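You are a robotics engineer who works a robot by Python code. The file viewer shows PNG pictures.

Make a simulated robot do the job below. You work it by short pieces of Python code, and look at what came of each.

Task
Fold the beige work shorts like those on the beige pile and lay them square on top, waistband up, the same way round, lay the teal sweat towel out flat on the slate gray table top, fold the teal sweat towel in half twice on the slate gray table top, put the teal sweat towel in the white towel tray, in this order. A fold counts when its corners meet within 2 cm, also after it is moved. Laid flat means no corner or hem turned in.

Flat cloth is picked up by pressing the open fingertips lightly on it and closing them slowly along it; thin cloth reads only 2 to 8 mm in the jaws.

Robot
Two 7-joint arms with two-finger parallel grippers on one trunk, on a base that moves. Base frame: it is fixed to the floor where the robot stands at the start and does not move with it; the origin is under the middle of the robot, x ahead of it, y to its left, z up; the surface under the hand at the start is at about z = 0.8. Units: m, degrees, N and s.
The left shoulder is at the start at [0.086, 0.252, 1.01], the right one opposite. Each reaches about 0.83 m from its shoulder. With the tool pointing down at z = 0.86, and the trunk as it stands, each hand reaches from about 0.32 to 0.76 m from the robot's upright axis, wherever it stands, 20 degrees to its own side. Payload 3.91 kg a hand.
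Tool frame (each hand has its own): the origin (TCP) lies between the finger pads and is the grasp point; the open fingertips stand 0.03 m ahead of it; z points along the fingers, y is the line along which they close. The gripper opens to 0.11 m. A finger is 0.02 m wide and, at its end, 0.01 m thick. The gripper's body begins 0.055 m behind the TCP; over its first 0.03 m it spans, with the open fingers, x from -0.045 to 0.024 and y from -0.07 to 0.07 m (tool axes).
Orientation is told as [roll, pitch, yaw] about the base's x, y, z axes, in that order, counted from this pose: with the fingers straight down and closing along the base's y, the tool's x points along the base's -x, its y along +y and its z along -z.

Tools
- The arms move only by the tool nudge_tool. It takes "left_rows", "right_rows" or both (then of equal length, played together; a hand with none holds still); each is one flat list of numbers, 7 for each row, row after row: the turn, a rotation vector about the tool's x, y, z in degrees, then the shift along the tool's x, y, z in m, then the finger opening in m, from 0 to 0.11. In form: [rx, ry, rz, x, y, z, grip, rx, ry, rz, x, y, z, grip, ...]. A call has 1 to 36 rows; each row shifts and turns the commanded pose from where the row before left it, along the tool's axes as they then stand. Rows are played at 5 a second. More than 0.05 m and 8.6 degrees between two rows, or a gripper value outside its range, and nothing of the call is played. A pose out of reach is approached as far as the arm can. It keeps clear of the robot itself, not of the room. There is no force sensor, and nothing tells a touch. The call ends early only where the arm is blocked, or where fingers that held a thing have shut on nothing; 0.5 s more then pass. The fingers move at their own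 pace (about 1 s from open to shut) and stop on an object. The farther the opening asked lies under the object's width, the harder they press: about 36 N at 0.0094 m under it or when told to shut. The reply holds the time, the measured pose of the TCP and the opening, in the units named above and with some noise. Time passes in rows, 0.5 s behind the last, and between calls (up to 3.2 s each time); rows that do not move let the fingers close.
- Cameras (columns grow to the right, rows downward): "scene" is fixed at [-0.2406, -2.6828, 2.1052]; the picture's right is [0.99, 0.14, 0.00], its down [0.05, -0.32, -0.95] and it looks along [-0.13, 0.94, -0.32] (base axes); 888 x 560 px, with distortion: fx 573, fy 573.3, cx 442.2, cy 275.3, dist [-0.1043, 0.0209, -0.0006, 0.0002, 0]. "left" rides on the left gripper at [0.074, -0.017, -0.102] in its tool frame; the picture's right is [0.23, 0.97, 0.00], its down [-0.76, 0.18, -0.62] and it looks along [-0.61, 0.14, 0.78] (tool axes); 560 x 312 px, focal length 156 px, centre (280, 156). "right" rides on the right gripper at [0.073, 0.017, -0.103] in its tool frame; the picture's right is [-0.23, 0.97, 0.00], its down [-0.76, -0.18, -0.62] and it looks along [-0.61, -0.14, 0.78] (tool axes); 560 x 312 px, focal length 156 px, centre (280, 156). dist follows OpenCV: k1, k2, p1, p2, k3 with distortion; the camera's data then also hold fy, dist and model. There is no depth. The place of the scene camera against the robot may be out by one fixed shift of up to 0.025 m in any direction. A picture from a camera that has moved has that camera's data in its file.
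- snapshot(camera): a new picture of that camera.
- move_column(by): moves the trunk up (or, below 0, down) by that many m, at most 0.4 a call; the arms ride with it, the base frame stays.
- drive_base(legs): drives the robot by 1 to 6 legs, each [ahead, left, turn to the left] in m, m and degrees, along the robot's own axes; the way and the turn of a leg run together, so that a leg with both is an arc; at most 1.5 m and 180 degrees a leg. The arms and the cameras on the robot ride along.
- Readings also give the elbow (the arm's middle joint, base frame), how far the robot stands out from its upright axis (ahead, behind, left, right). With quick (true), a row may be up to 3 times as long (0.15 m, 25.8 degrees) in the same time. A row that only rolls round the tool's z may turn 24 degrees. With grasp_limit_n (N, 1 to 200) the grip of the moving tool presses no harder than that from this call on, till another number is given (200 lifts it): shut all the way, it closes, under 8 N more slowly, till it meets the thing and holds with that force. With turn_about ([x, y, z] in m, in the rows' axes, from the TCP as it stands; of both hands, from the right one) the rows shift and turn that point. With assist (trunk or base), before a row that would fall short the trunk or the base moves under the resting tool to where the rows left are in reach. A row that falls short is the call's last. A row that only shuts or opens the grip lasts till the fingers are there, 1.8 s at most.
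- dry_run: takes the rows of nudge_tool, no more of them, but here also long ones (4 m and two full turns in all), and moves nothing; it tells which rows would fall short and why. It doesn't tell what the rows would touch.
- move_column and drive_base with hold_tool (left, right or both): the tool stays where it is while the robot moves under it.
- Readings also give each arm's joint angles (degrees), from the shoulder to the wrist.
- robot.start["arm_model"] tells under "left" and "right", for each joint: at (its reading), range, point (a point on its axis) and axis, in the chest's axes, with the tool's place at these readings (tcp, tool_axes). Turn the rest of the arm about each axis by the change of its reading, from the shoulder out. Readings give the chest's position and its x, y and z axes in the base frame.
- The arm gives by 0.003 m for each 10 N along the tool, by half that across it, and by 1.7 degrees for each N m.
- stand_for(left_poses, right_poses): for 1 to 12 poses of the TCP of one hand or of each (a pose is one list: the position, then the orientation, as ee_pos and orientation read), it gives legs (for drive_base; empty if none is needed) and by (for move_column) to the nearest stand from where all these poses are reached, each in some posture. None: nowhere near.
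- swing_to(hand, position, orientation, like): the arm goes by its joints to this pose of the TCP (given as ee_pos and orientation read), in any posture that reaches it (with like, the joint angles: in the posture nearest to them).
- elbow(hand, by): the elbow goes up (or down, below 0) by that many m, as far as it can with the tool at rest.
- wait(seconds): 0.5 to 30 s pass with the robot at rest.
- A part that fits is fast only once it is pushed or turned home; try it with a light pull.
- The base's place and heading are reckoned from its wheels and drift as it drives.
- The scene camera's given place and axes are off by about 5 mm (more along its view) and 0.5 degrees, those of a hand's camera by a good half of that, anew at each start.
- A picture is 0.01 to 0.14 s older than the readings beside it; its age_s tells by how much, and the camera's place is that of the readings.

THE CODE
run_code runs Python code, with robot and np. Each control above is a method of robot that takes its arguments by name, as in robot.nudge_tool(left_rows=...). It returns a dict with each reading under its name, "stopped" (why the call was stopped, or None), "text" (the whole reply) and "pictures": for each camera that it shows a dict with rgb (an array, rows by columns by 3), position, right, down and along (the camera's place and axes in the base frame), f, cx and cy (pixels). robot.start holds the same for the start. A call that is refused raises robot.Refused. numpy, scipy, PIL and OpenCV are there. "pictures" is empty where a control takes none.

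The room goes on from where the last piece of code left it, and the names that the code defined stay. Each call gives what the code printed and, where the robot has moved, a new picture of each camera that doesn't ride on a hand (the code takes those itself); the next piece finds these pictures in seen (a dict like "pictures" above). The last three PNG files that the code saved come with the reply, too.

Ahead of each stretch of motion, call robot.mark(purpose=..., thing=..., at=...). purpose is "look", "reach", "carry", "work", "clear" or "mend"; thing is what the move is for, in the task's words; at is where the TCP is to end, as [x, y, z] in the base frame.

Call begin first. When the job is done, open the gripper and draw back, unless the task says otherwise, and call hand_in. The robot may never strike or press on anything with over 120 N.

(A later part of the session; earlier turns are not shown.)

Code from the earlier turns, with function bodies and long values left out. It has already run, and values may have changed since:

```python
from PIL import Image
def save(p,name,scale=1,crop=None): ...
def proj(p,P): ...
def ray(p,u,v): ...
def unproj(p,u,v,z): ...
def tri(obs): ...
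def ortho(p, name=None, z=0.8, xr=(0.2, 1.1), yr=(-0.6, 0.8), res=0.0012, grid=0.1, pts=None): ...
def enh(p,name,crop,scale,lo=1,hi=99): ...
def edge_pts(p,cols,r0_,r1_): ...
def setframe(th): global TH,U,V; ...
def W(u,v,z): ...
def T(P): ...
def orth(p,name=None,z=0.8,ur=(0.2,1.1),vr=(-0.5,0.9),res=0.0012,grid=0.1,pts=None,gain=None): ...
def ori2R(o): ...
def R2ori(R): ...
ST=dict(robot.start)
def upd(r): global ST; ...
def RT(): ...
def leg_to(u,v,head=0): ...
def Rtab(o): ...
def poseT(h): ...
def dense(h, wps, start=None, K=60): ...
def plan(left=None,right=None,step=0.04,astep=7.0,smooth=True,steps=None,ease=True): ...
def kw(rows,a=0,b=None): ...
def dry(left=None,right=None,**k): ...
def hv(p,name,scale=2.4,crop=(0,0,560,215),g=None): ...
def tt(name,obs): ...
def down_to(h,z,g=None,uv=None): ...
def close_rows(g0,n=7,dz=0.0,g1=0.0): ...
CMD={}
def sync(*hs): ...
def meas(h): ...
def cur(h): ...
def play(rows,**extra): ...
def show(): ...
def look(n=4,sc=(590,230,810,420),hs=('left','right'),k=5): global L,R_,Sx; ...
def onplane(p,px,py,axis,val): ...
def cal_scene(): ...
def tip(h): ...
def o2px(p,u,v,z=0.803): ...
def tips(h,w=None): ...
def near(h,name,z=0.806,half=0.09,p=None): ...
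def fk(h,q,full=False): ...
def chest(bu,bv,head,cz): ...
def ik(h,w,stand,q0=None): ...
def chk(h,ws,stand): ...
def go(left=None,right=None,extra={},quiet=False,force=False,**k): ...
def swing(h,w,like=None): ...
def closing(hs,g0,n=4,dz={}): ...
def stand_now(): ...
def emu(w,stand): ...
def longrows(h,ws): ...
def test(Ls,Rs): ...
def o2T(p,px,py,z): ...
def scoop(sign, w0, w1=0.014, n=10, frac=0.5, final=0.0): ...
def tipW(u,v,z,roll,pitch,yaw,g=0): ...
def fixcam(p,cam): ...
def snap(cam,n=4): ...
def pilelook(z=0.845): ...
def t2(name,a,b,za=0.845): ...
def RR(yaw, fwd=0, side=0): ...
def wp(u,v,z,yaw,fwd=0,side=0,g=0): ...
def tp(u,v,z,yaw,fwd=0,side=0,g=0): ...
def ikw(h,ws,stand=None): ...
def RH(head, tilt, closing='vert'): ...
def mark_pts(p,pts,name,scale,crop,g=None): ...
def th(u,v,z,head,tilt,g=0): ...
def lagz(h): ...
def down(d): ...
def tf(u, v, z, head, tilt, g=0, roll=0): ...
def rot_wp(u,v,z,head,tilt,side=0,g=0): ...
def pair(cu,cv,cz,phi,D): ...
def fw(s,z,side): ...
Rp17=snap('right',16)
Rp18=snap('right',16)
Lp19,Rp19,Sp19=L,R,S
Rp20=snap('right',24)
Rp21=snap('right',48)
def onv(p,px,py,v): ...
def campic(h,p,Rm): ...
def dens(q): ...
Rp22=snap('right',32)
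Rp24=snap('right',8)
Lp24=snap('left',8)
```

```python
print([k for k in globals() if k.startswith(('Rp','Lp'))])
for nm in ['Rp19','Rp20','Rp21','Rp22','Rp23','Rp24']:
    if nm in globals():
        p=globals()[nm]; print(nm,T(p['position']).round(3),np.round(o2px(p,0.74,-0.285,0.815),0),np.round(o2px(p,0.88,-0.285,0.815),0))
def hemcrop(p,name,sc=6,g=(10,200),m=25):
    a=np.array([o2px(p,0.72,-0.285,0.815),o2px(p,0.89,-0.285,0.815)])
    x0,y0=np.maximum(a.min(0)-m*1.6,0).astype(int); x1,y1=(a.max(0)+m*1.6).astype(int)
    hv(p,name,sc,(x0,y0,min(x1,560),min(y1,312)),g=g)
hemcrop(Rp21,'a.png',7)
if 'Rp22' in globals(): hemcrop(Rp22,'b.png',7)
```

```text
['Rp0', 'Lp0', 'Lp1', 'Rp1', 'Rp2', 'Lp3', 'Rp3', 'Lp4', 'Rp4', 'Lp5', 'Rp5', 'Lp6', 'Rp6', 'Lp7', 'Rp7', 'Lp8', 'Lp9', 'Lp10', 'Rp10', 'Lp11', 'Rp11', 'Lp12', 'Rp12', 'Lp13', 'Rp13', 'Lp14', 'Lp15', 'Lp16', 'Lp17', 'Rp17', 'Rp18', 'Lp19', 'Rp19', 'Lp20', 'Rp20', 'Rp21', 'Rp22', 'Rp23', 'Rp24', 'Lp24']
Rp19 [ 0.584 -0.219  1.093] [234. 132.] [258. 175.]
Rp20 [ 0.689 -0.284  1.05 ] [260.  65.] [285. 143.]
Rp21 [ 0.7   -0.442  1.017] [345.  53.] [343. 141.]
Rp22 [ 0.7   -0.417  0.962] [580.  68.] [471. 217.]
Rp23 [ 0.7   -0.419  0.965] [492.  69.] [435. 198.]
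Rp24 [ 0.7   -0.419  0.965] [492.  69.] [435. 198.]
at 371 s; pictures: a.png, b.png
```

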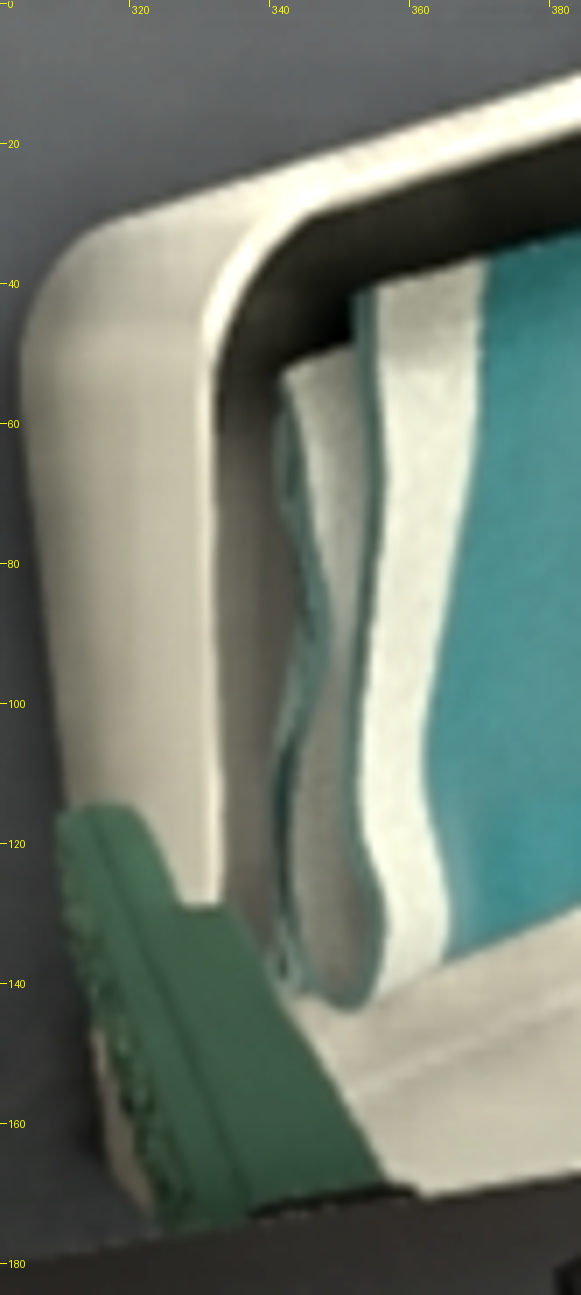

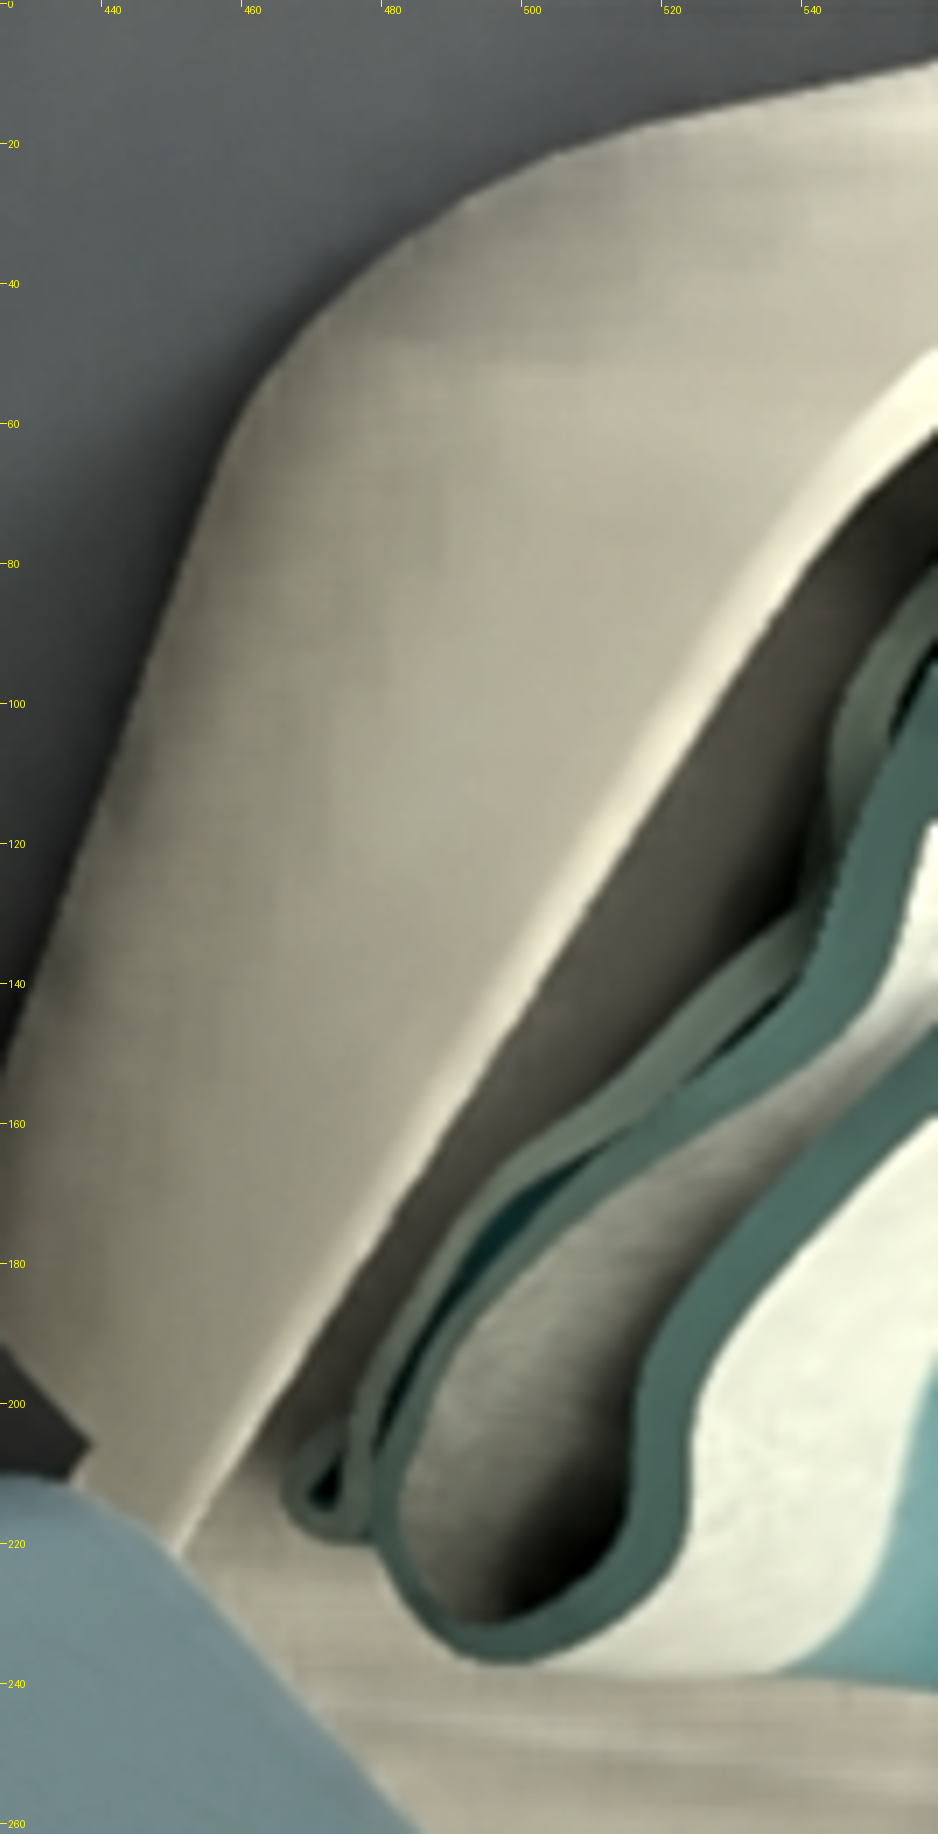

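```python
hv(Rp17,'a.png',2.4,(0,0,560,260))
hv(Rp18,'b.png',2.4,(0,0,560,260))
hv(Rp19,'c.png',2.4,(0,0,560,260))
for nm in ['Rp17','Rp18','Rp19','Lp17','Lp19']:
    print(nm,T(globals()[nm]['position']).round(3))
```

```text
Rp17 [0.387 0.155 0.994]
Rp18 [0.391 0.177 0.995]
Rp19 [ 0.584 -0.219  1.093]
Lp17 [0.409 0.453 1.018]
Lp19 [ 0.593 -0.041  1.089]
at 371 s; pictures: a.png, b.png, c.png
```

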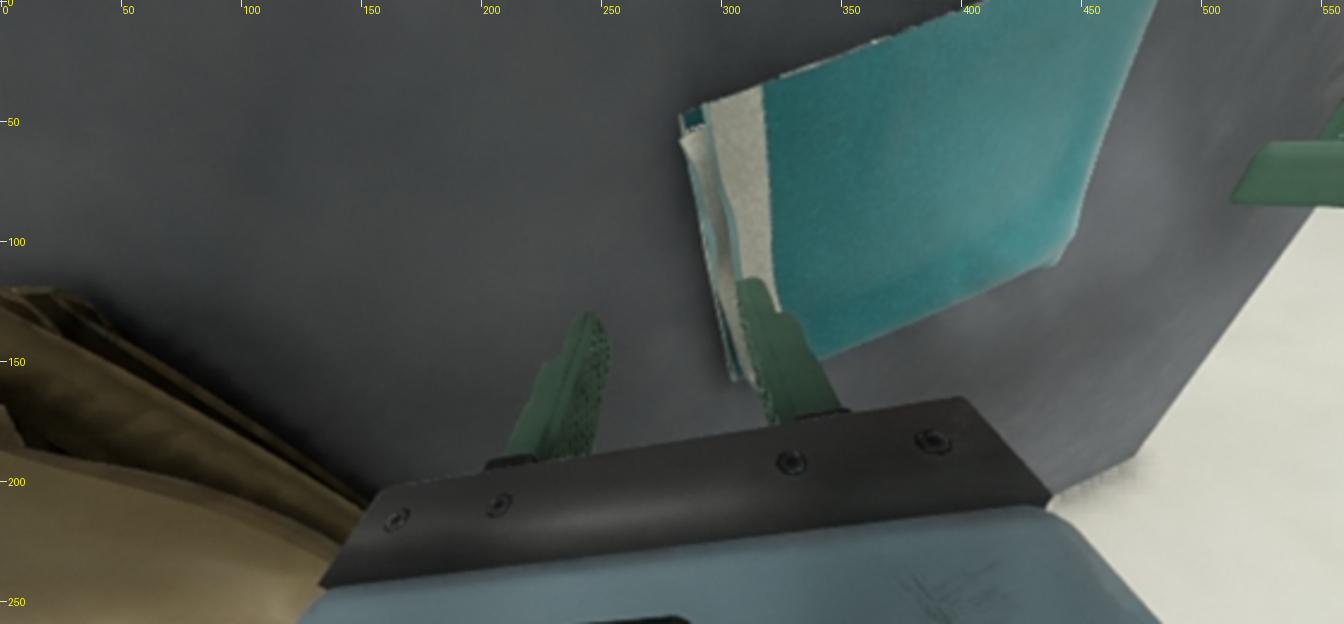

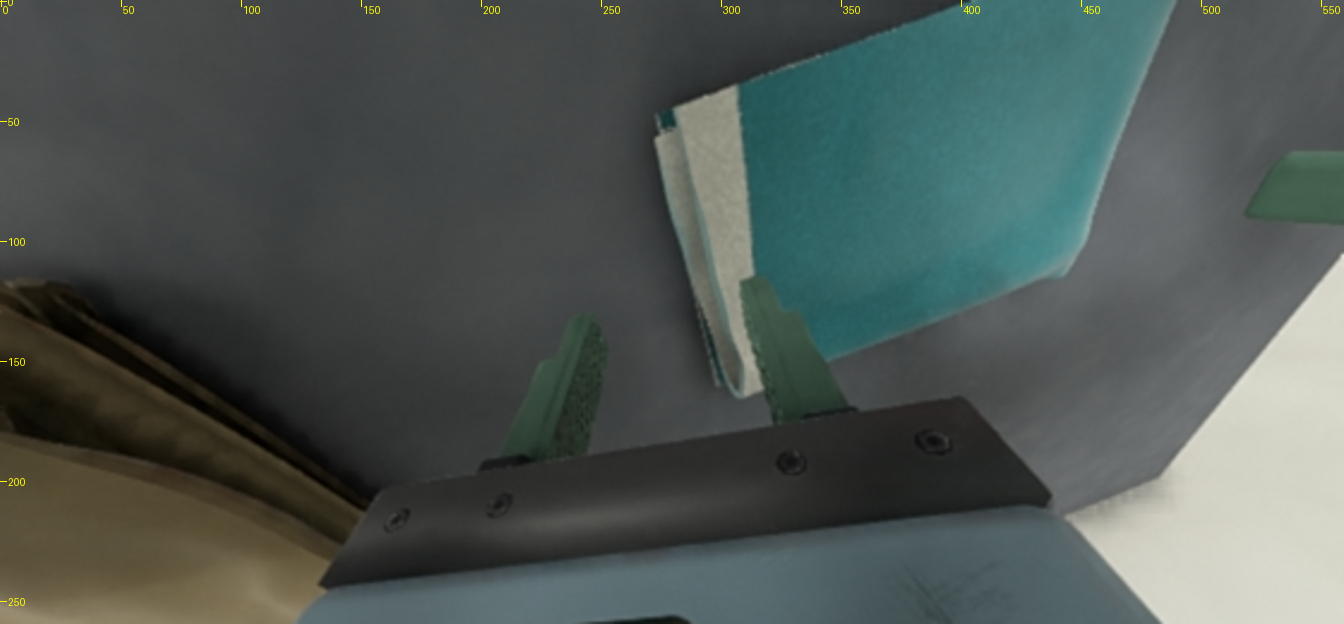

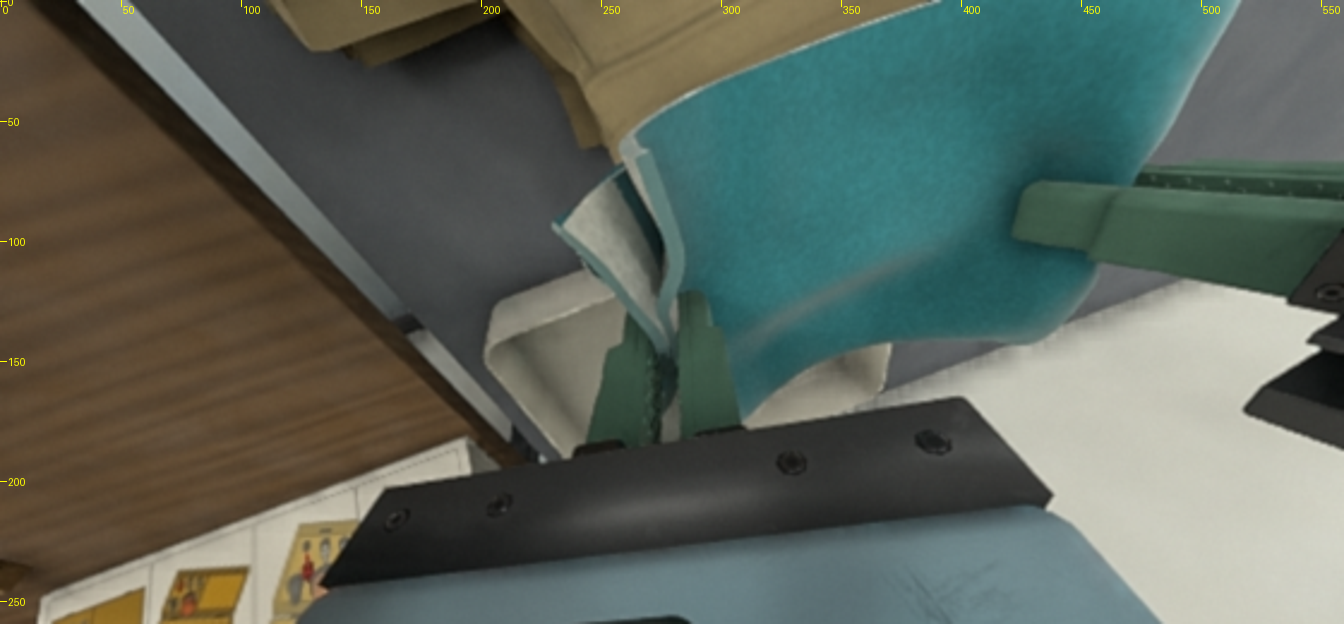

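```python
hv(Rp19,'a.png',9,(210,40,320,180),g=(10,200))
hv(Lp19,'b.png',2.4,(0,0,560,260))
hv(Rp17,'c.png',9,(265,30,335,170),g=(10,200))
```

```text
at 371 s; pictures: a.png, b.png, c.png
```

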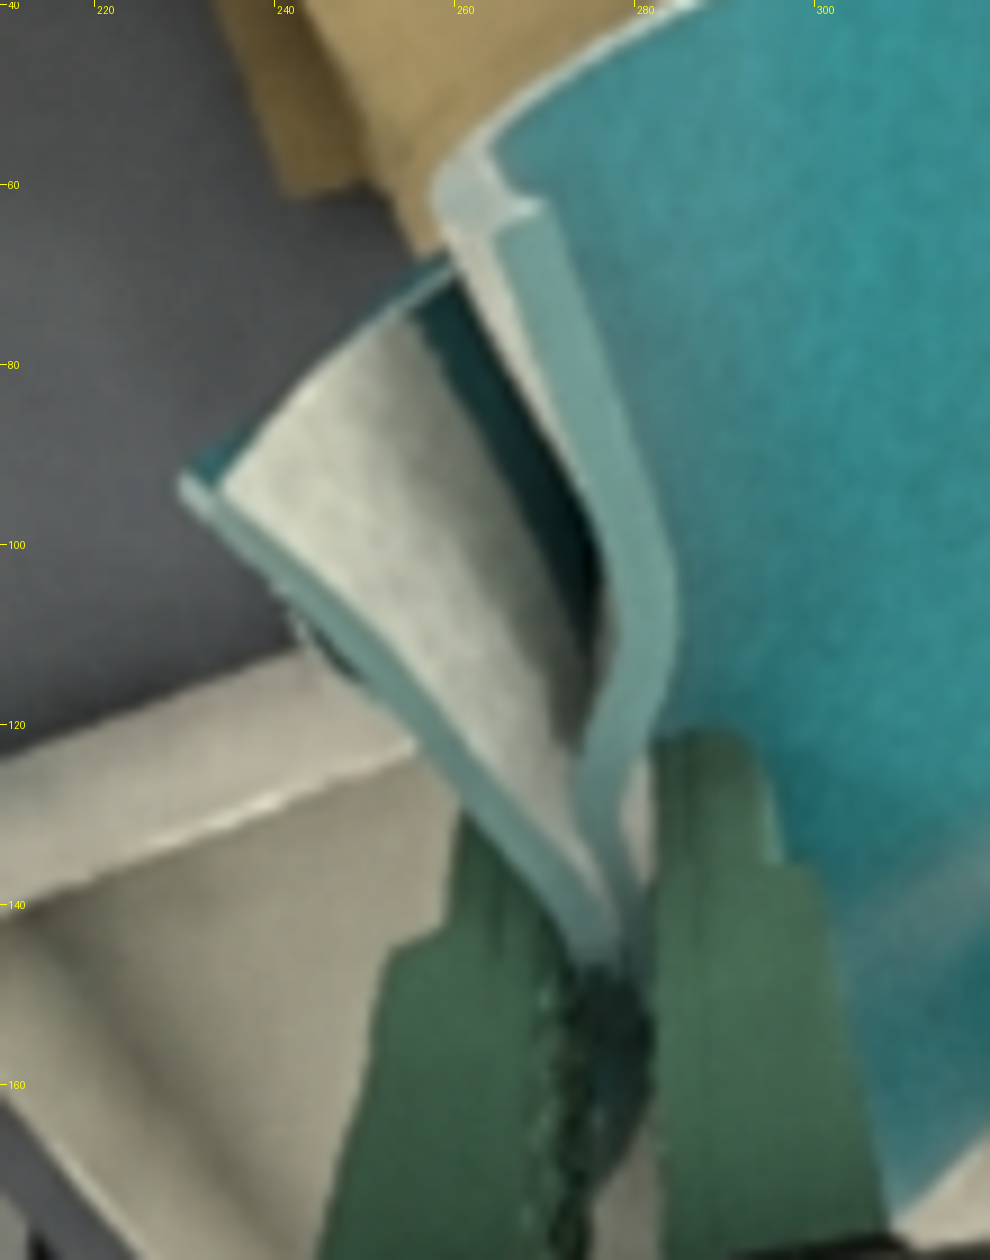

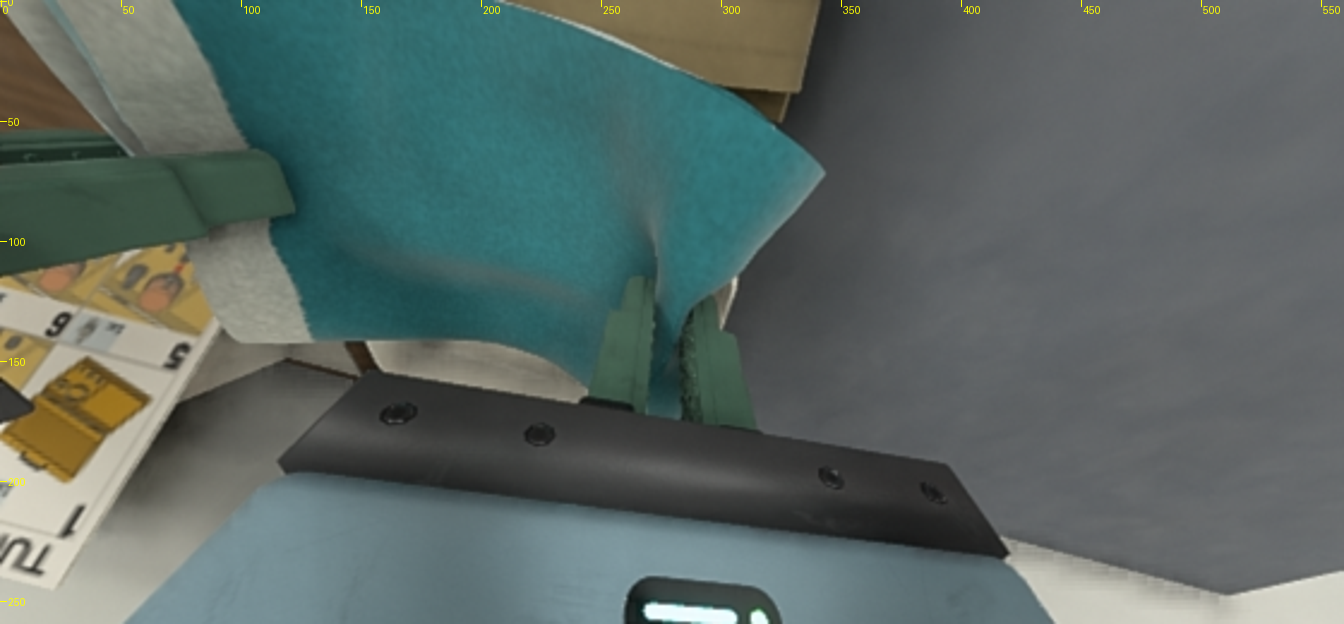

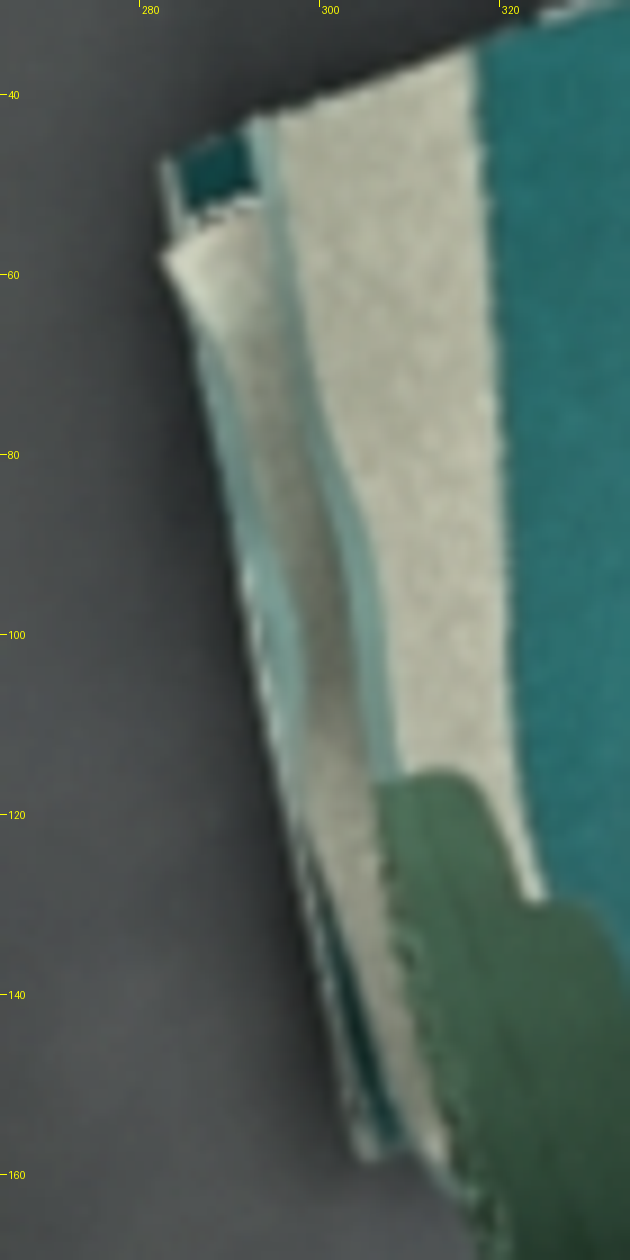

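```python
import time
t0=time.time()
acc=[robot.snapshot(camera='right') for i in range(30)]
print(time.time()-t0, acc[0].keys())
def getrgb(r):
    return (r['pictures']['right'] if 'pictures' in r else r)['rgb'].astype(float)
Aavg=np.mean([getrgb(r) for r in acc],0)
def showf(A,name,crop,sc,lo,hi,gam=1.0):
    a=np.clip((A[crop[1]:crop[3],crop[0]:crop[2]]-lo)/(hi-lo),0,1)**gam*255
    q={'rgb':np.zeros(A.shape,np.uint8)}; q['rgb'][crop[1]:crop[3],crop[0]:crop[2]]=a.astype(np.uint8)
    hv(q,name,sc,crop)
showf(Aavg,'a.png',(455,35,545,135),10,0,60,0.7)
showf(Aavg,'b.png',(455,35,545,135),10,20,130,1.0)
print(acc[-1].get('time'))
```

```text
5.115938425064087 dict_keys(['stopped', 'text', 'taken', 'pictures'])
None
at 371 s; pictures: a.png, b.png
```

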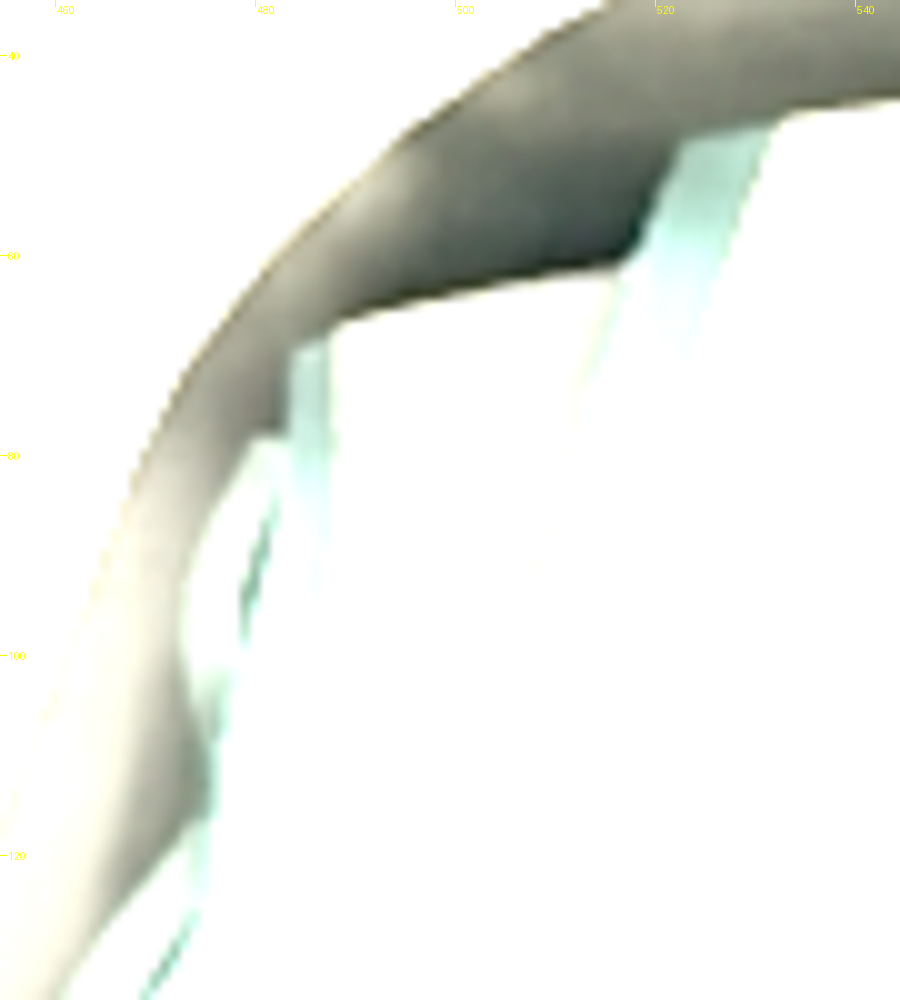

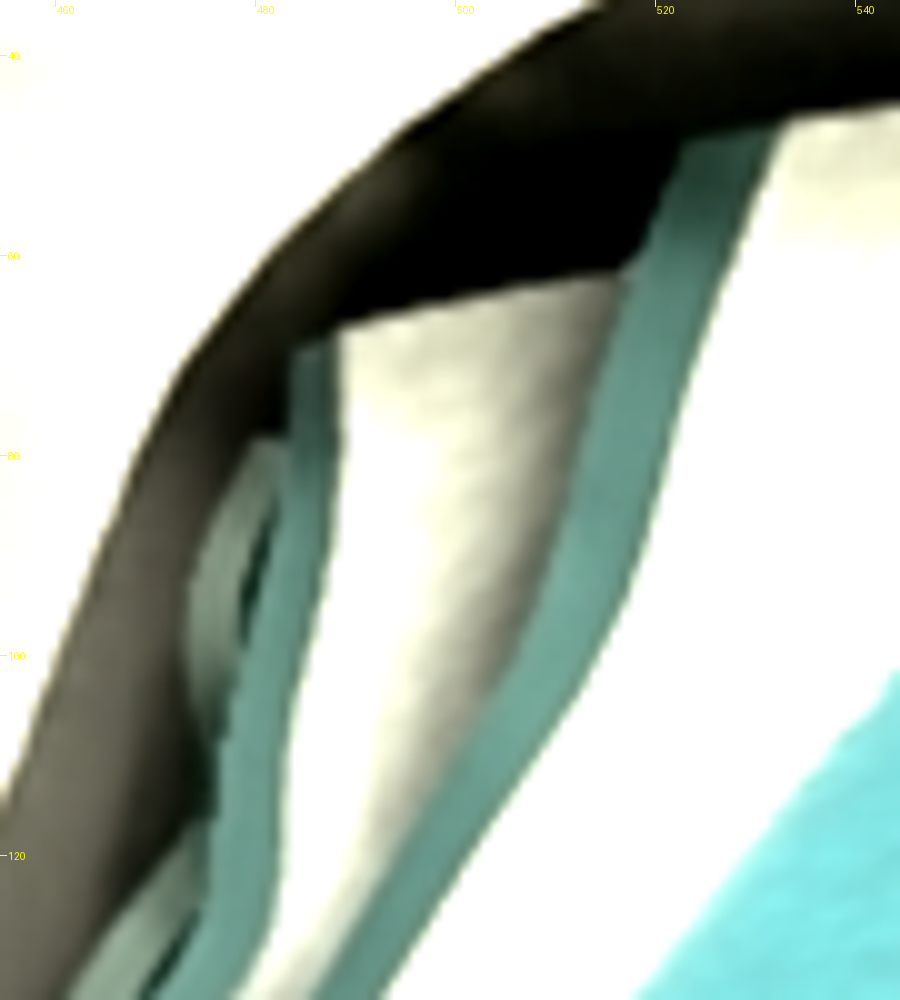

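```python
print([np.round(o2px(p,0.726,-0.285,0.808),1) for p in (Rp20,Rp21,Rp24)])
showf(Rp20['rgb'].astype(float),'a.png',(235,30,305,100),13,0,110,0.7)
showf(Rp21['rgb'].astype(float),'b.png',(320,20,390,90),13,0,110,0.7)
showf(Rp22['rgb'].astype(float),'c.png',(490,60,560,160),11,10,120,0.9)
for y in range(44,66,3):
    print(y,[tuple(Aavg[y,x].round().astype(int).tolist()) for x in range(492,524,5)])
```

```text
[array([256.1,  51.5]), array([341.6,  40.6]), array([491.8,  46.5])]
44 [(203, 199, 179), (188, 185, 168), (29, 29, 22), (33, 33, 28), (24, 26, 21), (23, 24, 20), (24, 25, 20)]
47 [(202, 198, 179), (22, 22, 15), (24, 25, 21), (24, 25, 21), (22, 23, 19), (22, 23, 19), (20, 22, 18)]
50 [(86, 84, 73), (27, 28, 23), (20, 22, 18), (18, 19, 16), (16, 17, 15), (14, 16, 14), (20, 25, 21)]
53 [(46, 46, 38), (25, 26, 22), (18, 21, 17), (14, 17, 15), (12, 14, 13), (10, 13, 11), (37, 47, 42)]
56 [(36, 36, 30), (22, 23, 19), (16, 18, 16), (13, 16, 14), (10, 12, 11), (8, 11, 9), (40, 53, 48)]
59 [(25, 26, 22), (16, 17, 15), (11, 14, 12), (9, 12, 10), (7, 9, 9), (2, 6, 5), (47, 64, 58)]
62 [(18, 19, 16), (11, 13, 10), (9, 11, 8), (6, 8, 5), (35, 36, 32), (59, 65, 60), (55, 73, 66)]
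65 [(11, 12, 7), (54, 54, 48), (99, 99, 89), (96, 97, 87), (74, 75, 66), (60, 72, 65), (58, 77, 71)]
at 371 s; pictures: a.png, b.png, c.png
```

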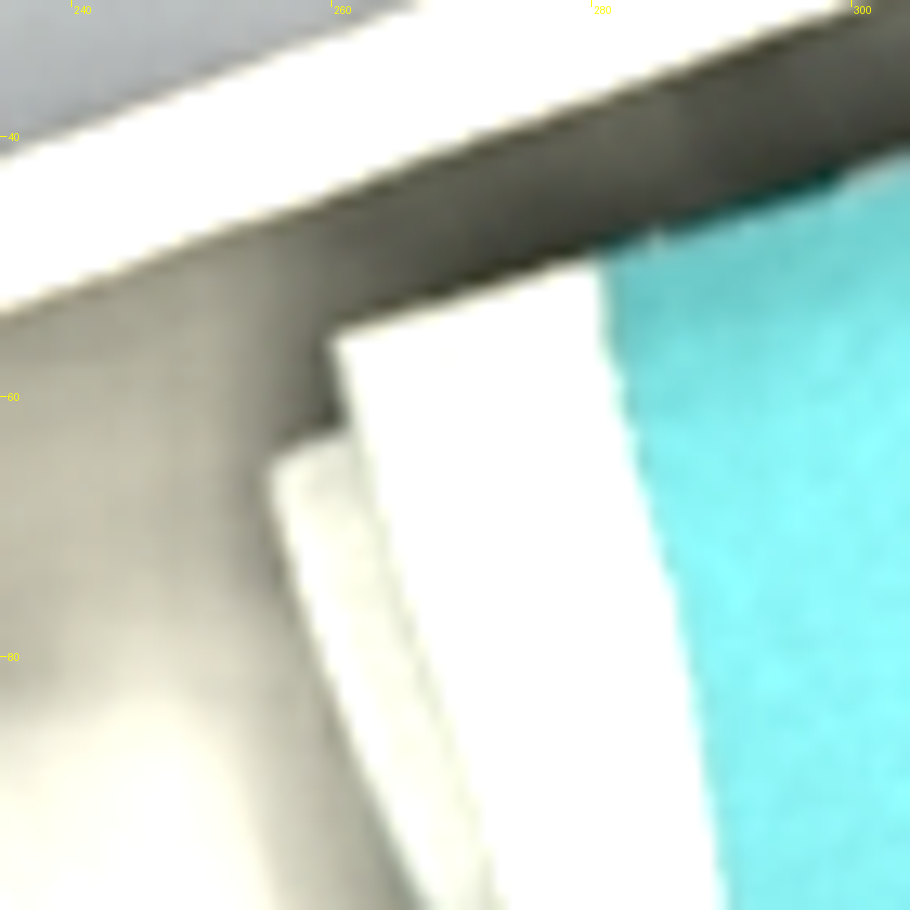

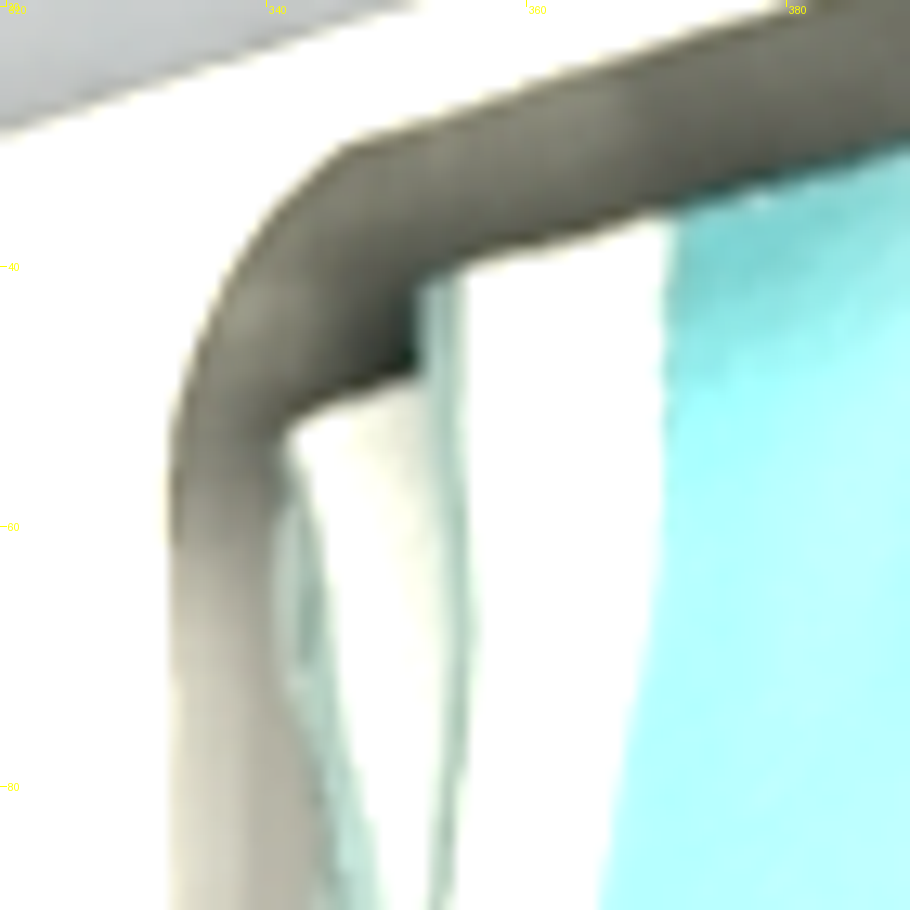

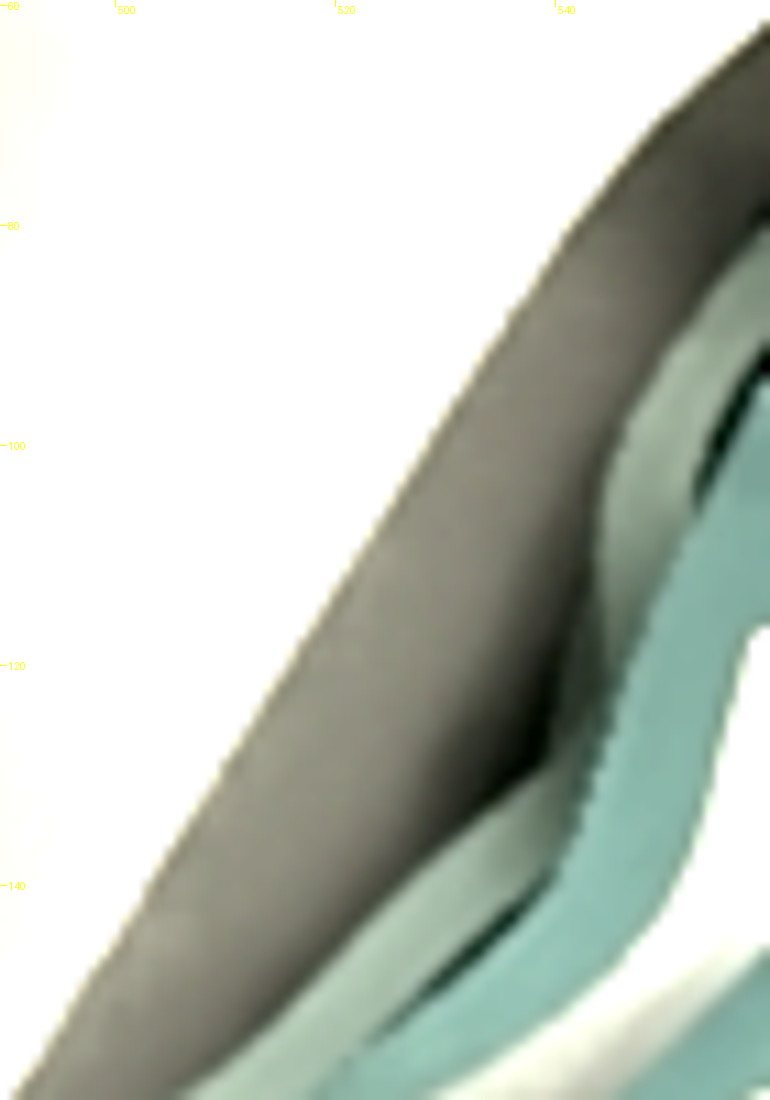

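```python
print('notch',o2T(Rp24,478,116,0.816),'L3 hump',o2T(Rp24,483,125,0.824),'dark strip',o2T(Rp22,542,112,0.807),o2T(Rp22,541,127,0.807))
print('piece',[tuple(o2T(Rp22,x,y,0.81).tolist()) for x,y in [(559,81),(548,95),(544,106),(545,120),(539,130),(520,147),(500,164),(480,190)]])
print('L4 hem',[tuple(o2T(Rp24,x,y,0.829).tolist()) for x,y in [(533,46),(524,75),(518,96),(500,122),(480,152),(473,170)]])
Rw=[tp(0.760,-0.445,0.885,0,-3,-3,0.04),tp(0.768,-0.40,0.905,0,0,0,0.02),tp(0.780,-0.29,0.895,0,2,0,0.0),tp(0.782,-0.266,0.86,0,2,0,0.0),tp(0.782,-0.266,0.834,0,2,0,0.0)]
print(ikw('right',Rw+[tp(0.792,-0.268,0.82,0,2,0,0.0),tp(0.747,-0.286,0.82,0,0,0,0.0)]))
```

```text
notch [ 0.7768 -0.2809  0.816 ] L3 hump [ 0.7815 -0.2818  0.824 ] dark strip [ 0.7694 -0.2806  0.807 ] [ 0.7813 -0.2757  0.807 ]
piece [(0.7478, -0.2854, 0.81), (0.7563, -0.286, 0.81), (0.7638, -0.2843, 0.81), (0.7743, -0.279, 0.81), (0.7821, -0.2782, 0.81), (0.7965, -0.2816, 0.81), (0.8134, -0.2861, 0.81), (0.8449, -0.2875, 0.81)]
L4 hem [(0.7271, -0.281, 0.829), (0.7442, -0.2774, 0.829), (0.7585, -0.2742, 0.829), (0.7779, -0.2764, 0.829), (0.8053, -0.2789, 0.829), (0.8258, -0.2768, 0.829)]
   right [0.762, -0.443, 0.915, -3.0, 3.0, 0.0] OK  [118, 30, -92, 53, -90, 93, -157] elb [ 0.48 -0.52  1.11] wr [ 0.77 -0.43  1.1 ]
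   right [0.768, -0.4, 0.935, 0.0, 0.0, 0.0] OK  [119, 28, -90, 56, -89, 92, -153] elb [ 0.48 -0.51  1.12] wr [ 0.77 -0.4   1.13]
   right [0.779, -0.29, 0.925, 0.0, -2.0, 0.0] OK  [118, 15, -90, 51, -90, 89, -145] elb [ 0.5  -0.44  1.11] wr [ 0.77 -0.29  1.11]
   right [0.781, -0.266, 0.89, 0.0, -2.0, 0.0] OK  [115, 11, -91, 47, -92, 86, -145] elb [ 0.51 -0.42  1.09] wr [ 0.77 -0.27  1.08]
   right [0.781, -0.266, 0.864, 0.0, -2.0, 0.0] OK  [113, 11, -92, 46, -92, 84, -145] elb [ 0.51 -0.42  1.08] wr [ 0.77 -0.27  1.05]
   right [0.791, -0.268, 0.85, 0.0, -2.0, 0.0] OK  [111, 8, -92, 39, -92, 82, -149] elb [ 0.51 -0.4   1.07] wr [ 0.78 -0.27  1.04]
   right [0.747, -0.286, 0.85, 0.0, 0.0, 0.0] OK  [112, 19, -92, 60, -92, 84, -139] elb [ 0.5  -0.46  1.07] wr [ 0.75 -0.29  1.04]
None
at 371 s; pictures: none, as the robot has not moved
```

```python
robot.mark(purpose="mend",thing="teal sweat towel",at=W(0.780,-0.266,0.852).tolist())
Rw=[tp(0.761,-0.440,0.880,0,-3,-3,0.04),tp(0.768,-0.385,0.902,0,0,0,0.02),tp(0.778,-0.285,0.890,0,1,0,0.0),tp(0.780,-0.266,0.858,0,1,0,0.0),tp(0.780,-0.266,0.838,0,1,0,0.0)]
go(None,Rw,steps=[0.035,0.04,0.04,0.025,0.012])
Rp25=snap('right',8); hv(Rp25,'a.png',2.4,(0,0,560,230)); hv(Rp25,'b.png',7,(210,20,350,160))
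print(T(Rp25['position']))
```

```text
left [ 0.7849 -0.0805  0.9643] [ -5.  -10.1  -1.5] lag mm [ 0.1 -1.1 -0.1] w 0.05 q [119.3, 7.2, -79.2, 52.8, 79.9, -87.7, 43.5]
right [ 0.7794 -0.2666  0.8671] [ 0.2 -0.8 -0.3] lag mm [-0.  -0.6 -0.9] w 0.0 q [109.9, 11.2, -77.2, 47.6, -104.6, 90.8, -145.1]
base [ 0.114 -0.128] -0.6 t 373.2 stopped None chest [ 0.164 -0.127  1.114] [-0.369, 0.145]
[ 0.70476633 -0.25050761  0.9685    ]
at 373 s; pictures: scene, a.png, b.png
```

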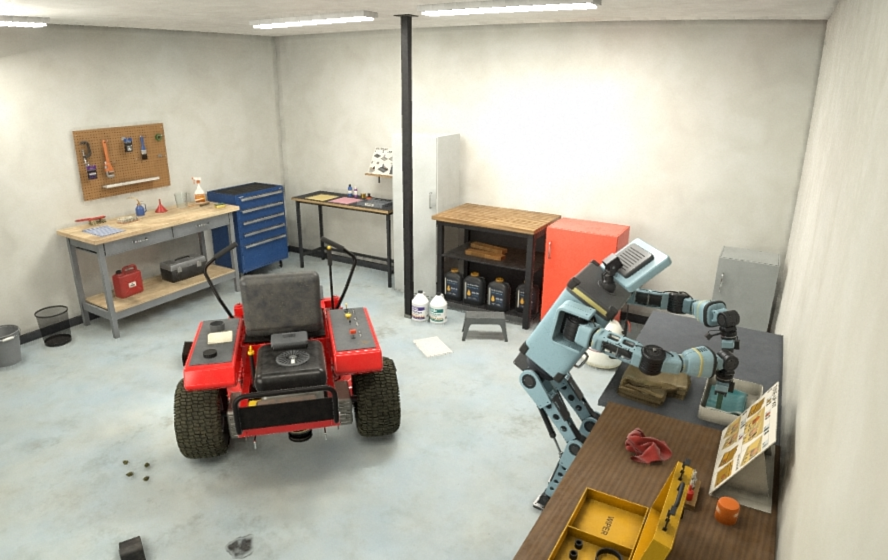

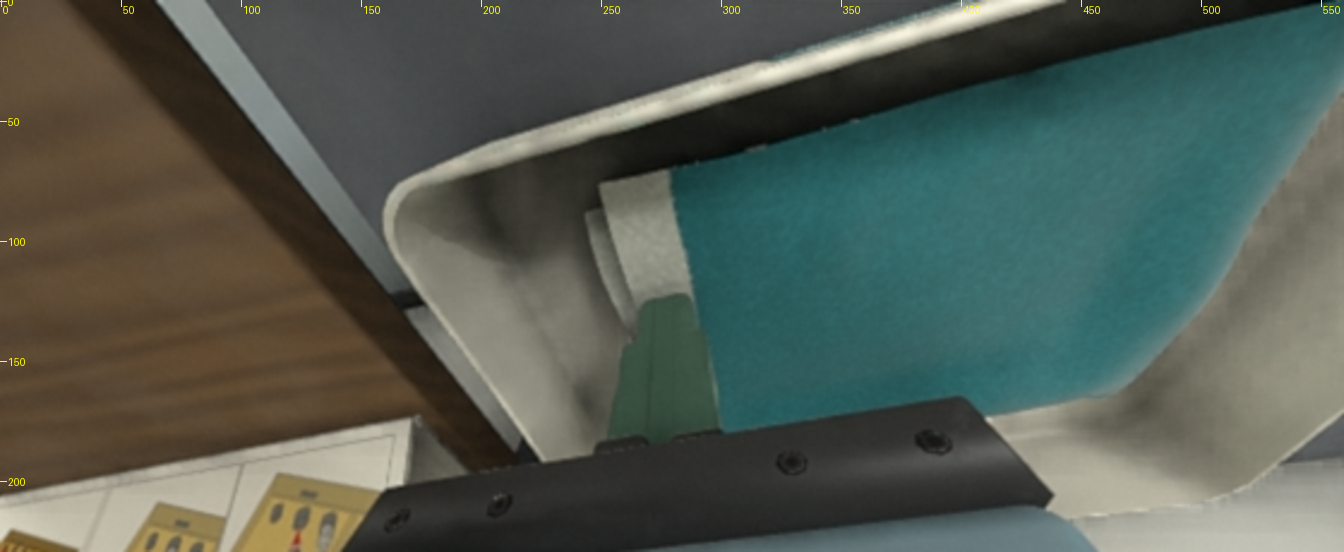

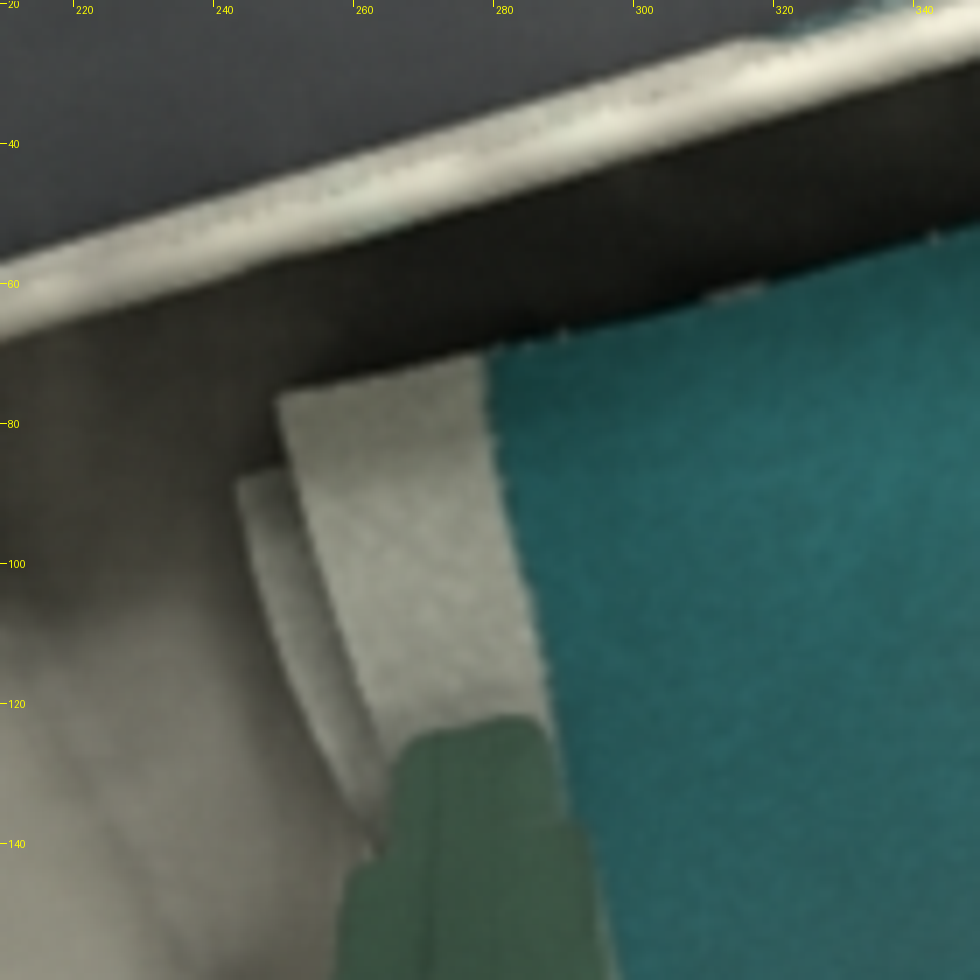

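```python
def tipz(n=6):
    p=snap('right',n); return T(p['position'])[2]-CZ0, p
_p=snap('right',10); CZ0=T(_p['position'])[2]-(T(ST['right_ee_pos'])[2]-0.03)
def cmdtip(): return T(CMD['right'][0]+0.03*CMD['right'][1][:,2])
log=[]
for dz in [0.008,0.004,0.003,0.002,0.002,0.002,0.002]:
    down({'right':dz}); z,p=tipz(); c=cmdtip()[2]; log.append((c,z,p)); print(round(c,4),round(z,4),round((z-c)*1000,2),round(lagz('right'),2))
    if (z-c)*1000>0.6: break
Rp26=p; hv(Rp26,'b.png',7,(210,20,350,160),g=(0,190))
```

```text
0.83 0.8288 -1.2 -0.8
0.826 0.8254 -0.6 -0.5
0.823 0.8226 -0.4 0.0
0.821 0.8215 0.5 0.8
0.819 0.8199 0.9 1.1
at 376 s; pictures: scene, b.png
```

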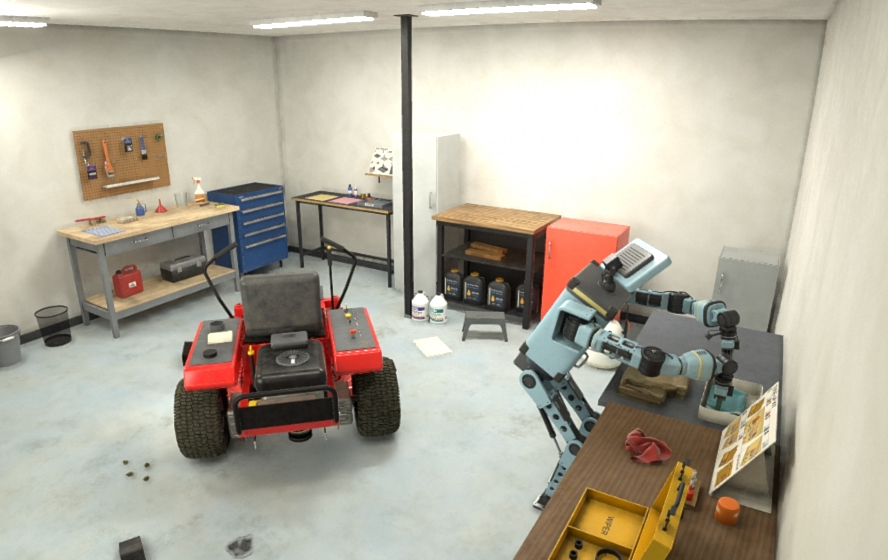

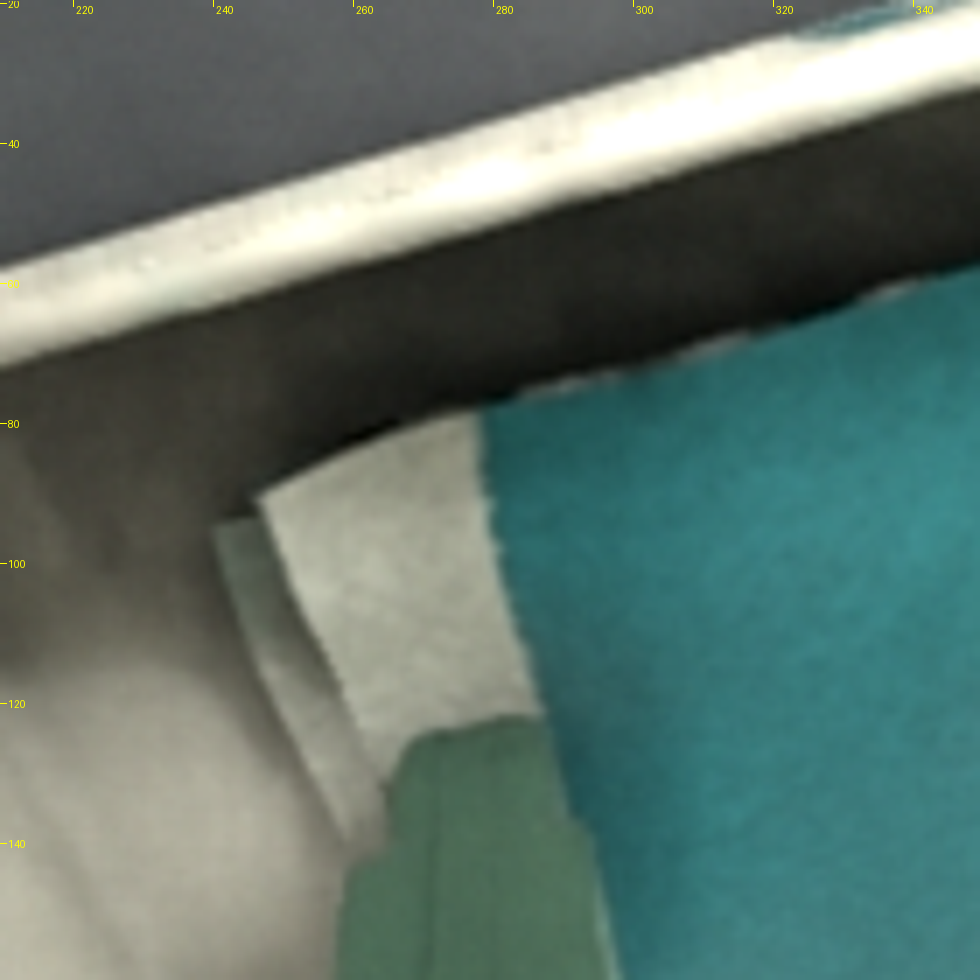

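```python
ims=[]
for c,z,p in log:
    orth(p,'t.png',0.825,(0.70,0.80),(-0.32,-0.22),0.00025,0.01) if False else None
for i,(c,z,p) in enumerate(log):
    hv(p,f't{i}.png',5,(220,55,300,150),g=(0,170)); ims.append(Image.open(f't{i}.png').copy())
M=Image.new('RGB',(ims[0].width*3,ims[0].height*2))
for i,im in enumerate(ims): M.paste(im,((i%3)*im.width,(i//3)*im.height))
M.save('a.png')
Lp26=snap('left',6); hv(Lp26,'b.png',4,(60,0,360,160)); hv(Rp26,'c.png',2.4,(0,0,560,230))
```

```text
at 376 s; pictures: a.png, b.png, c.png
```

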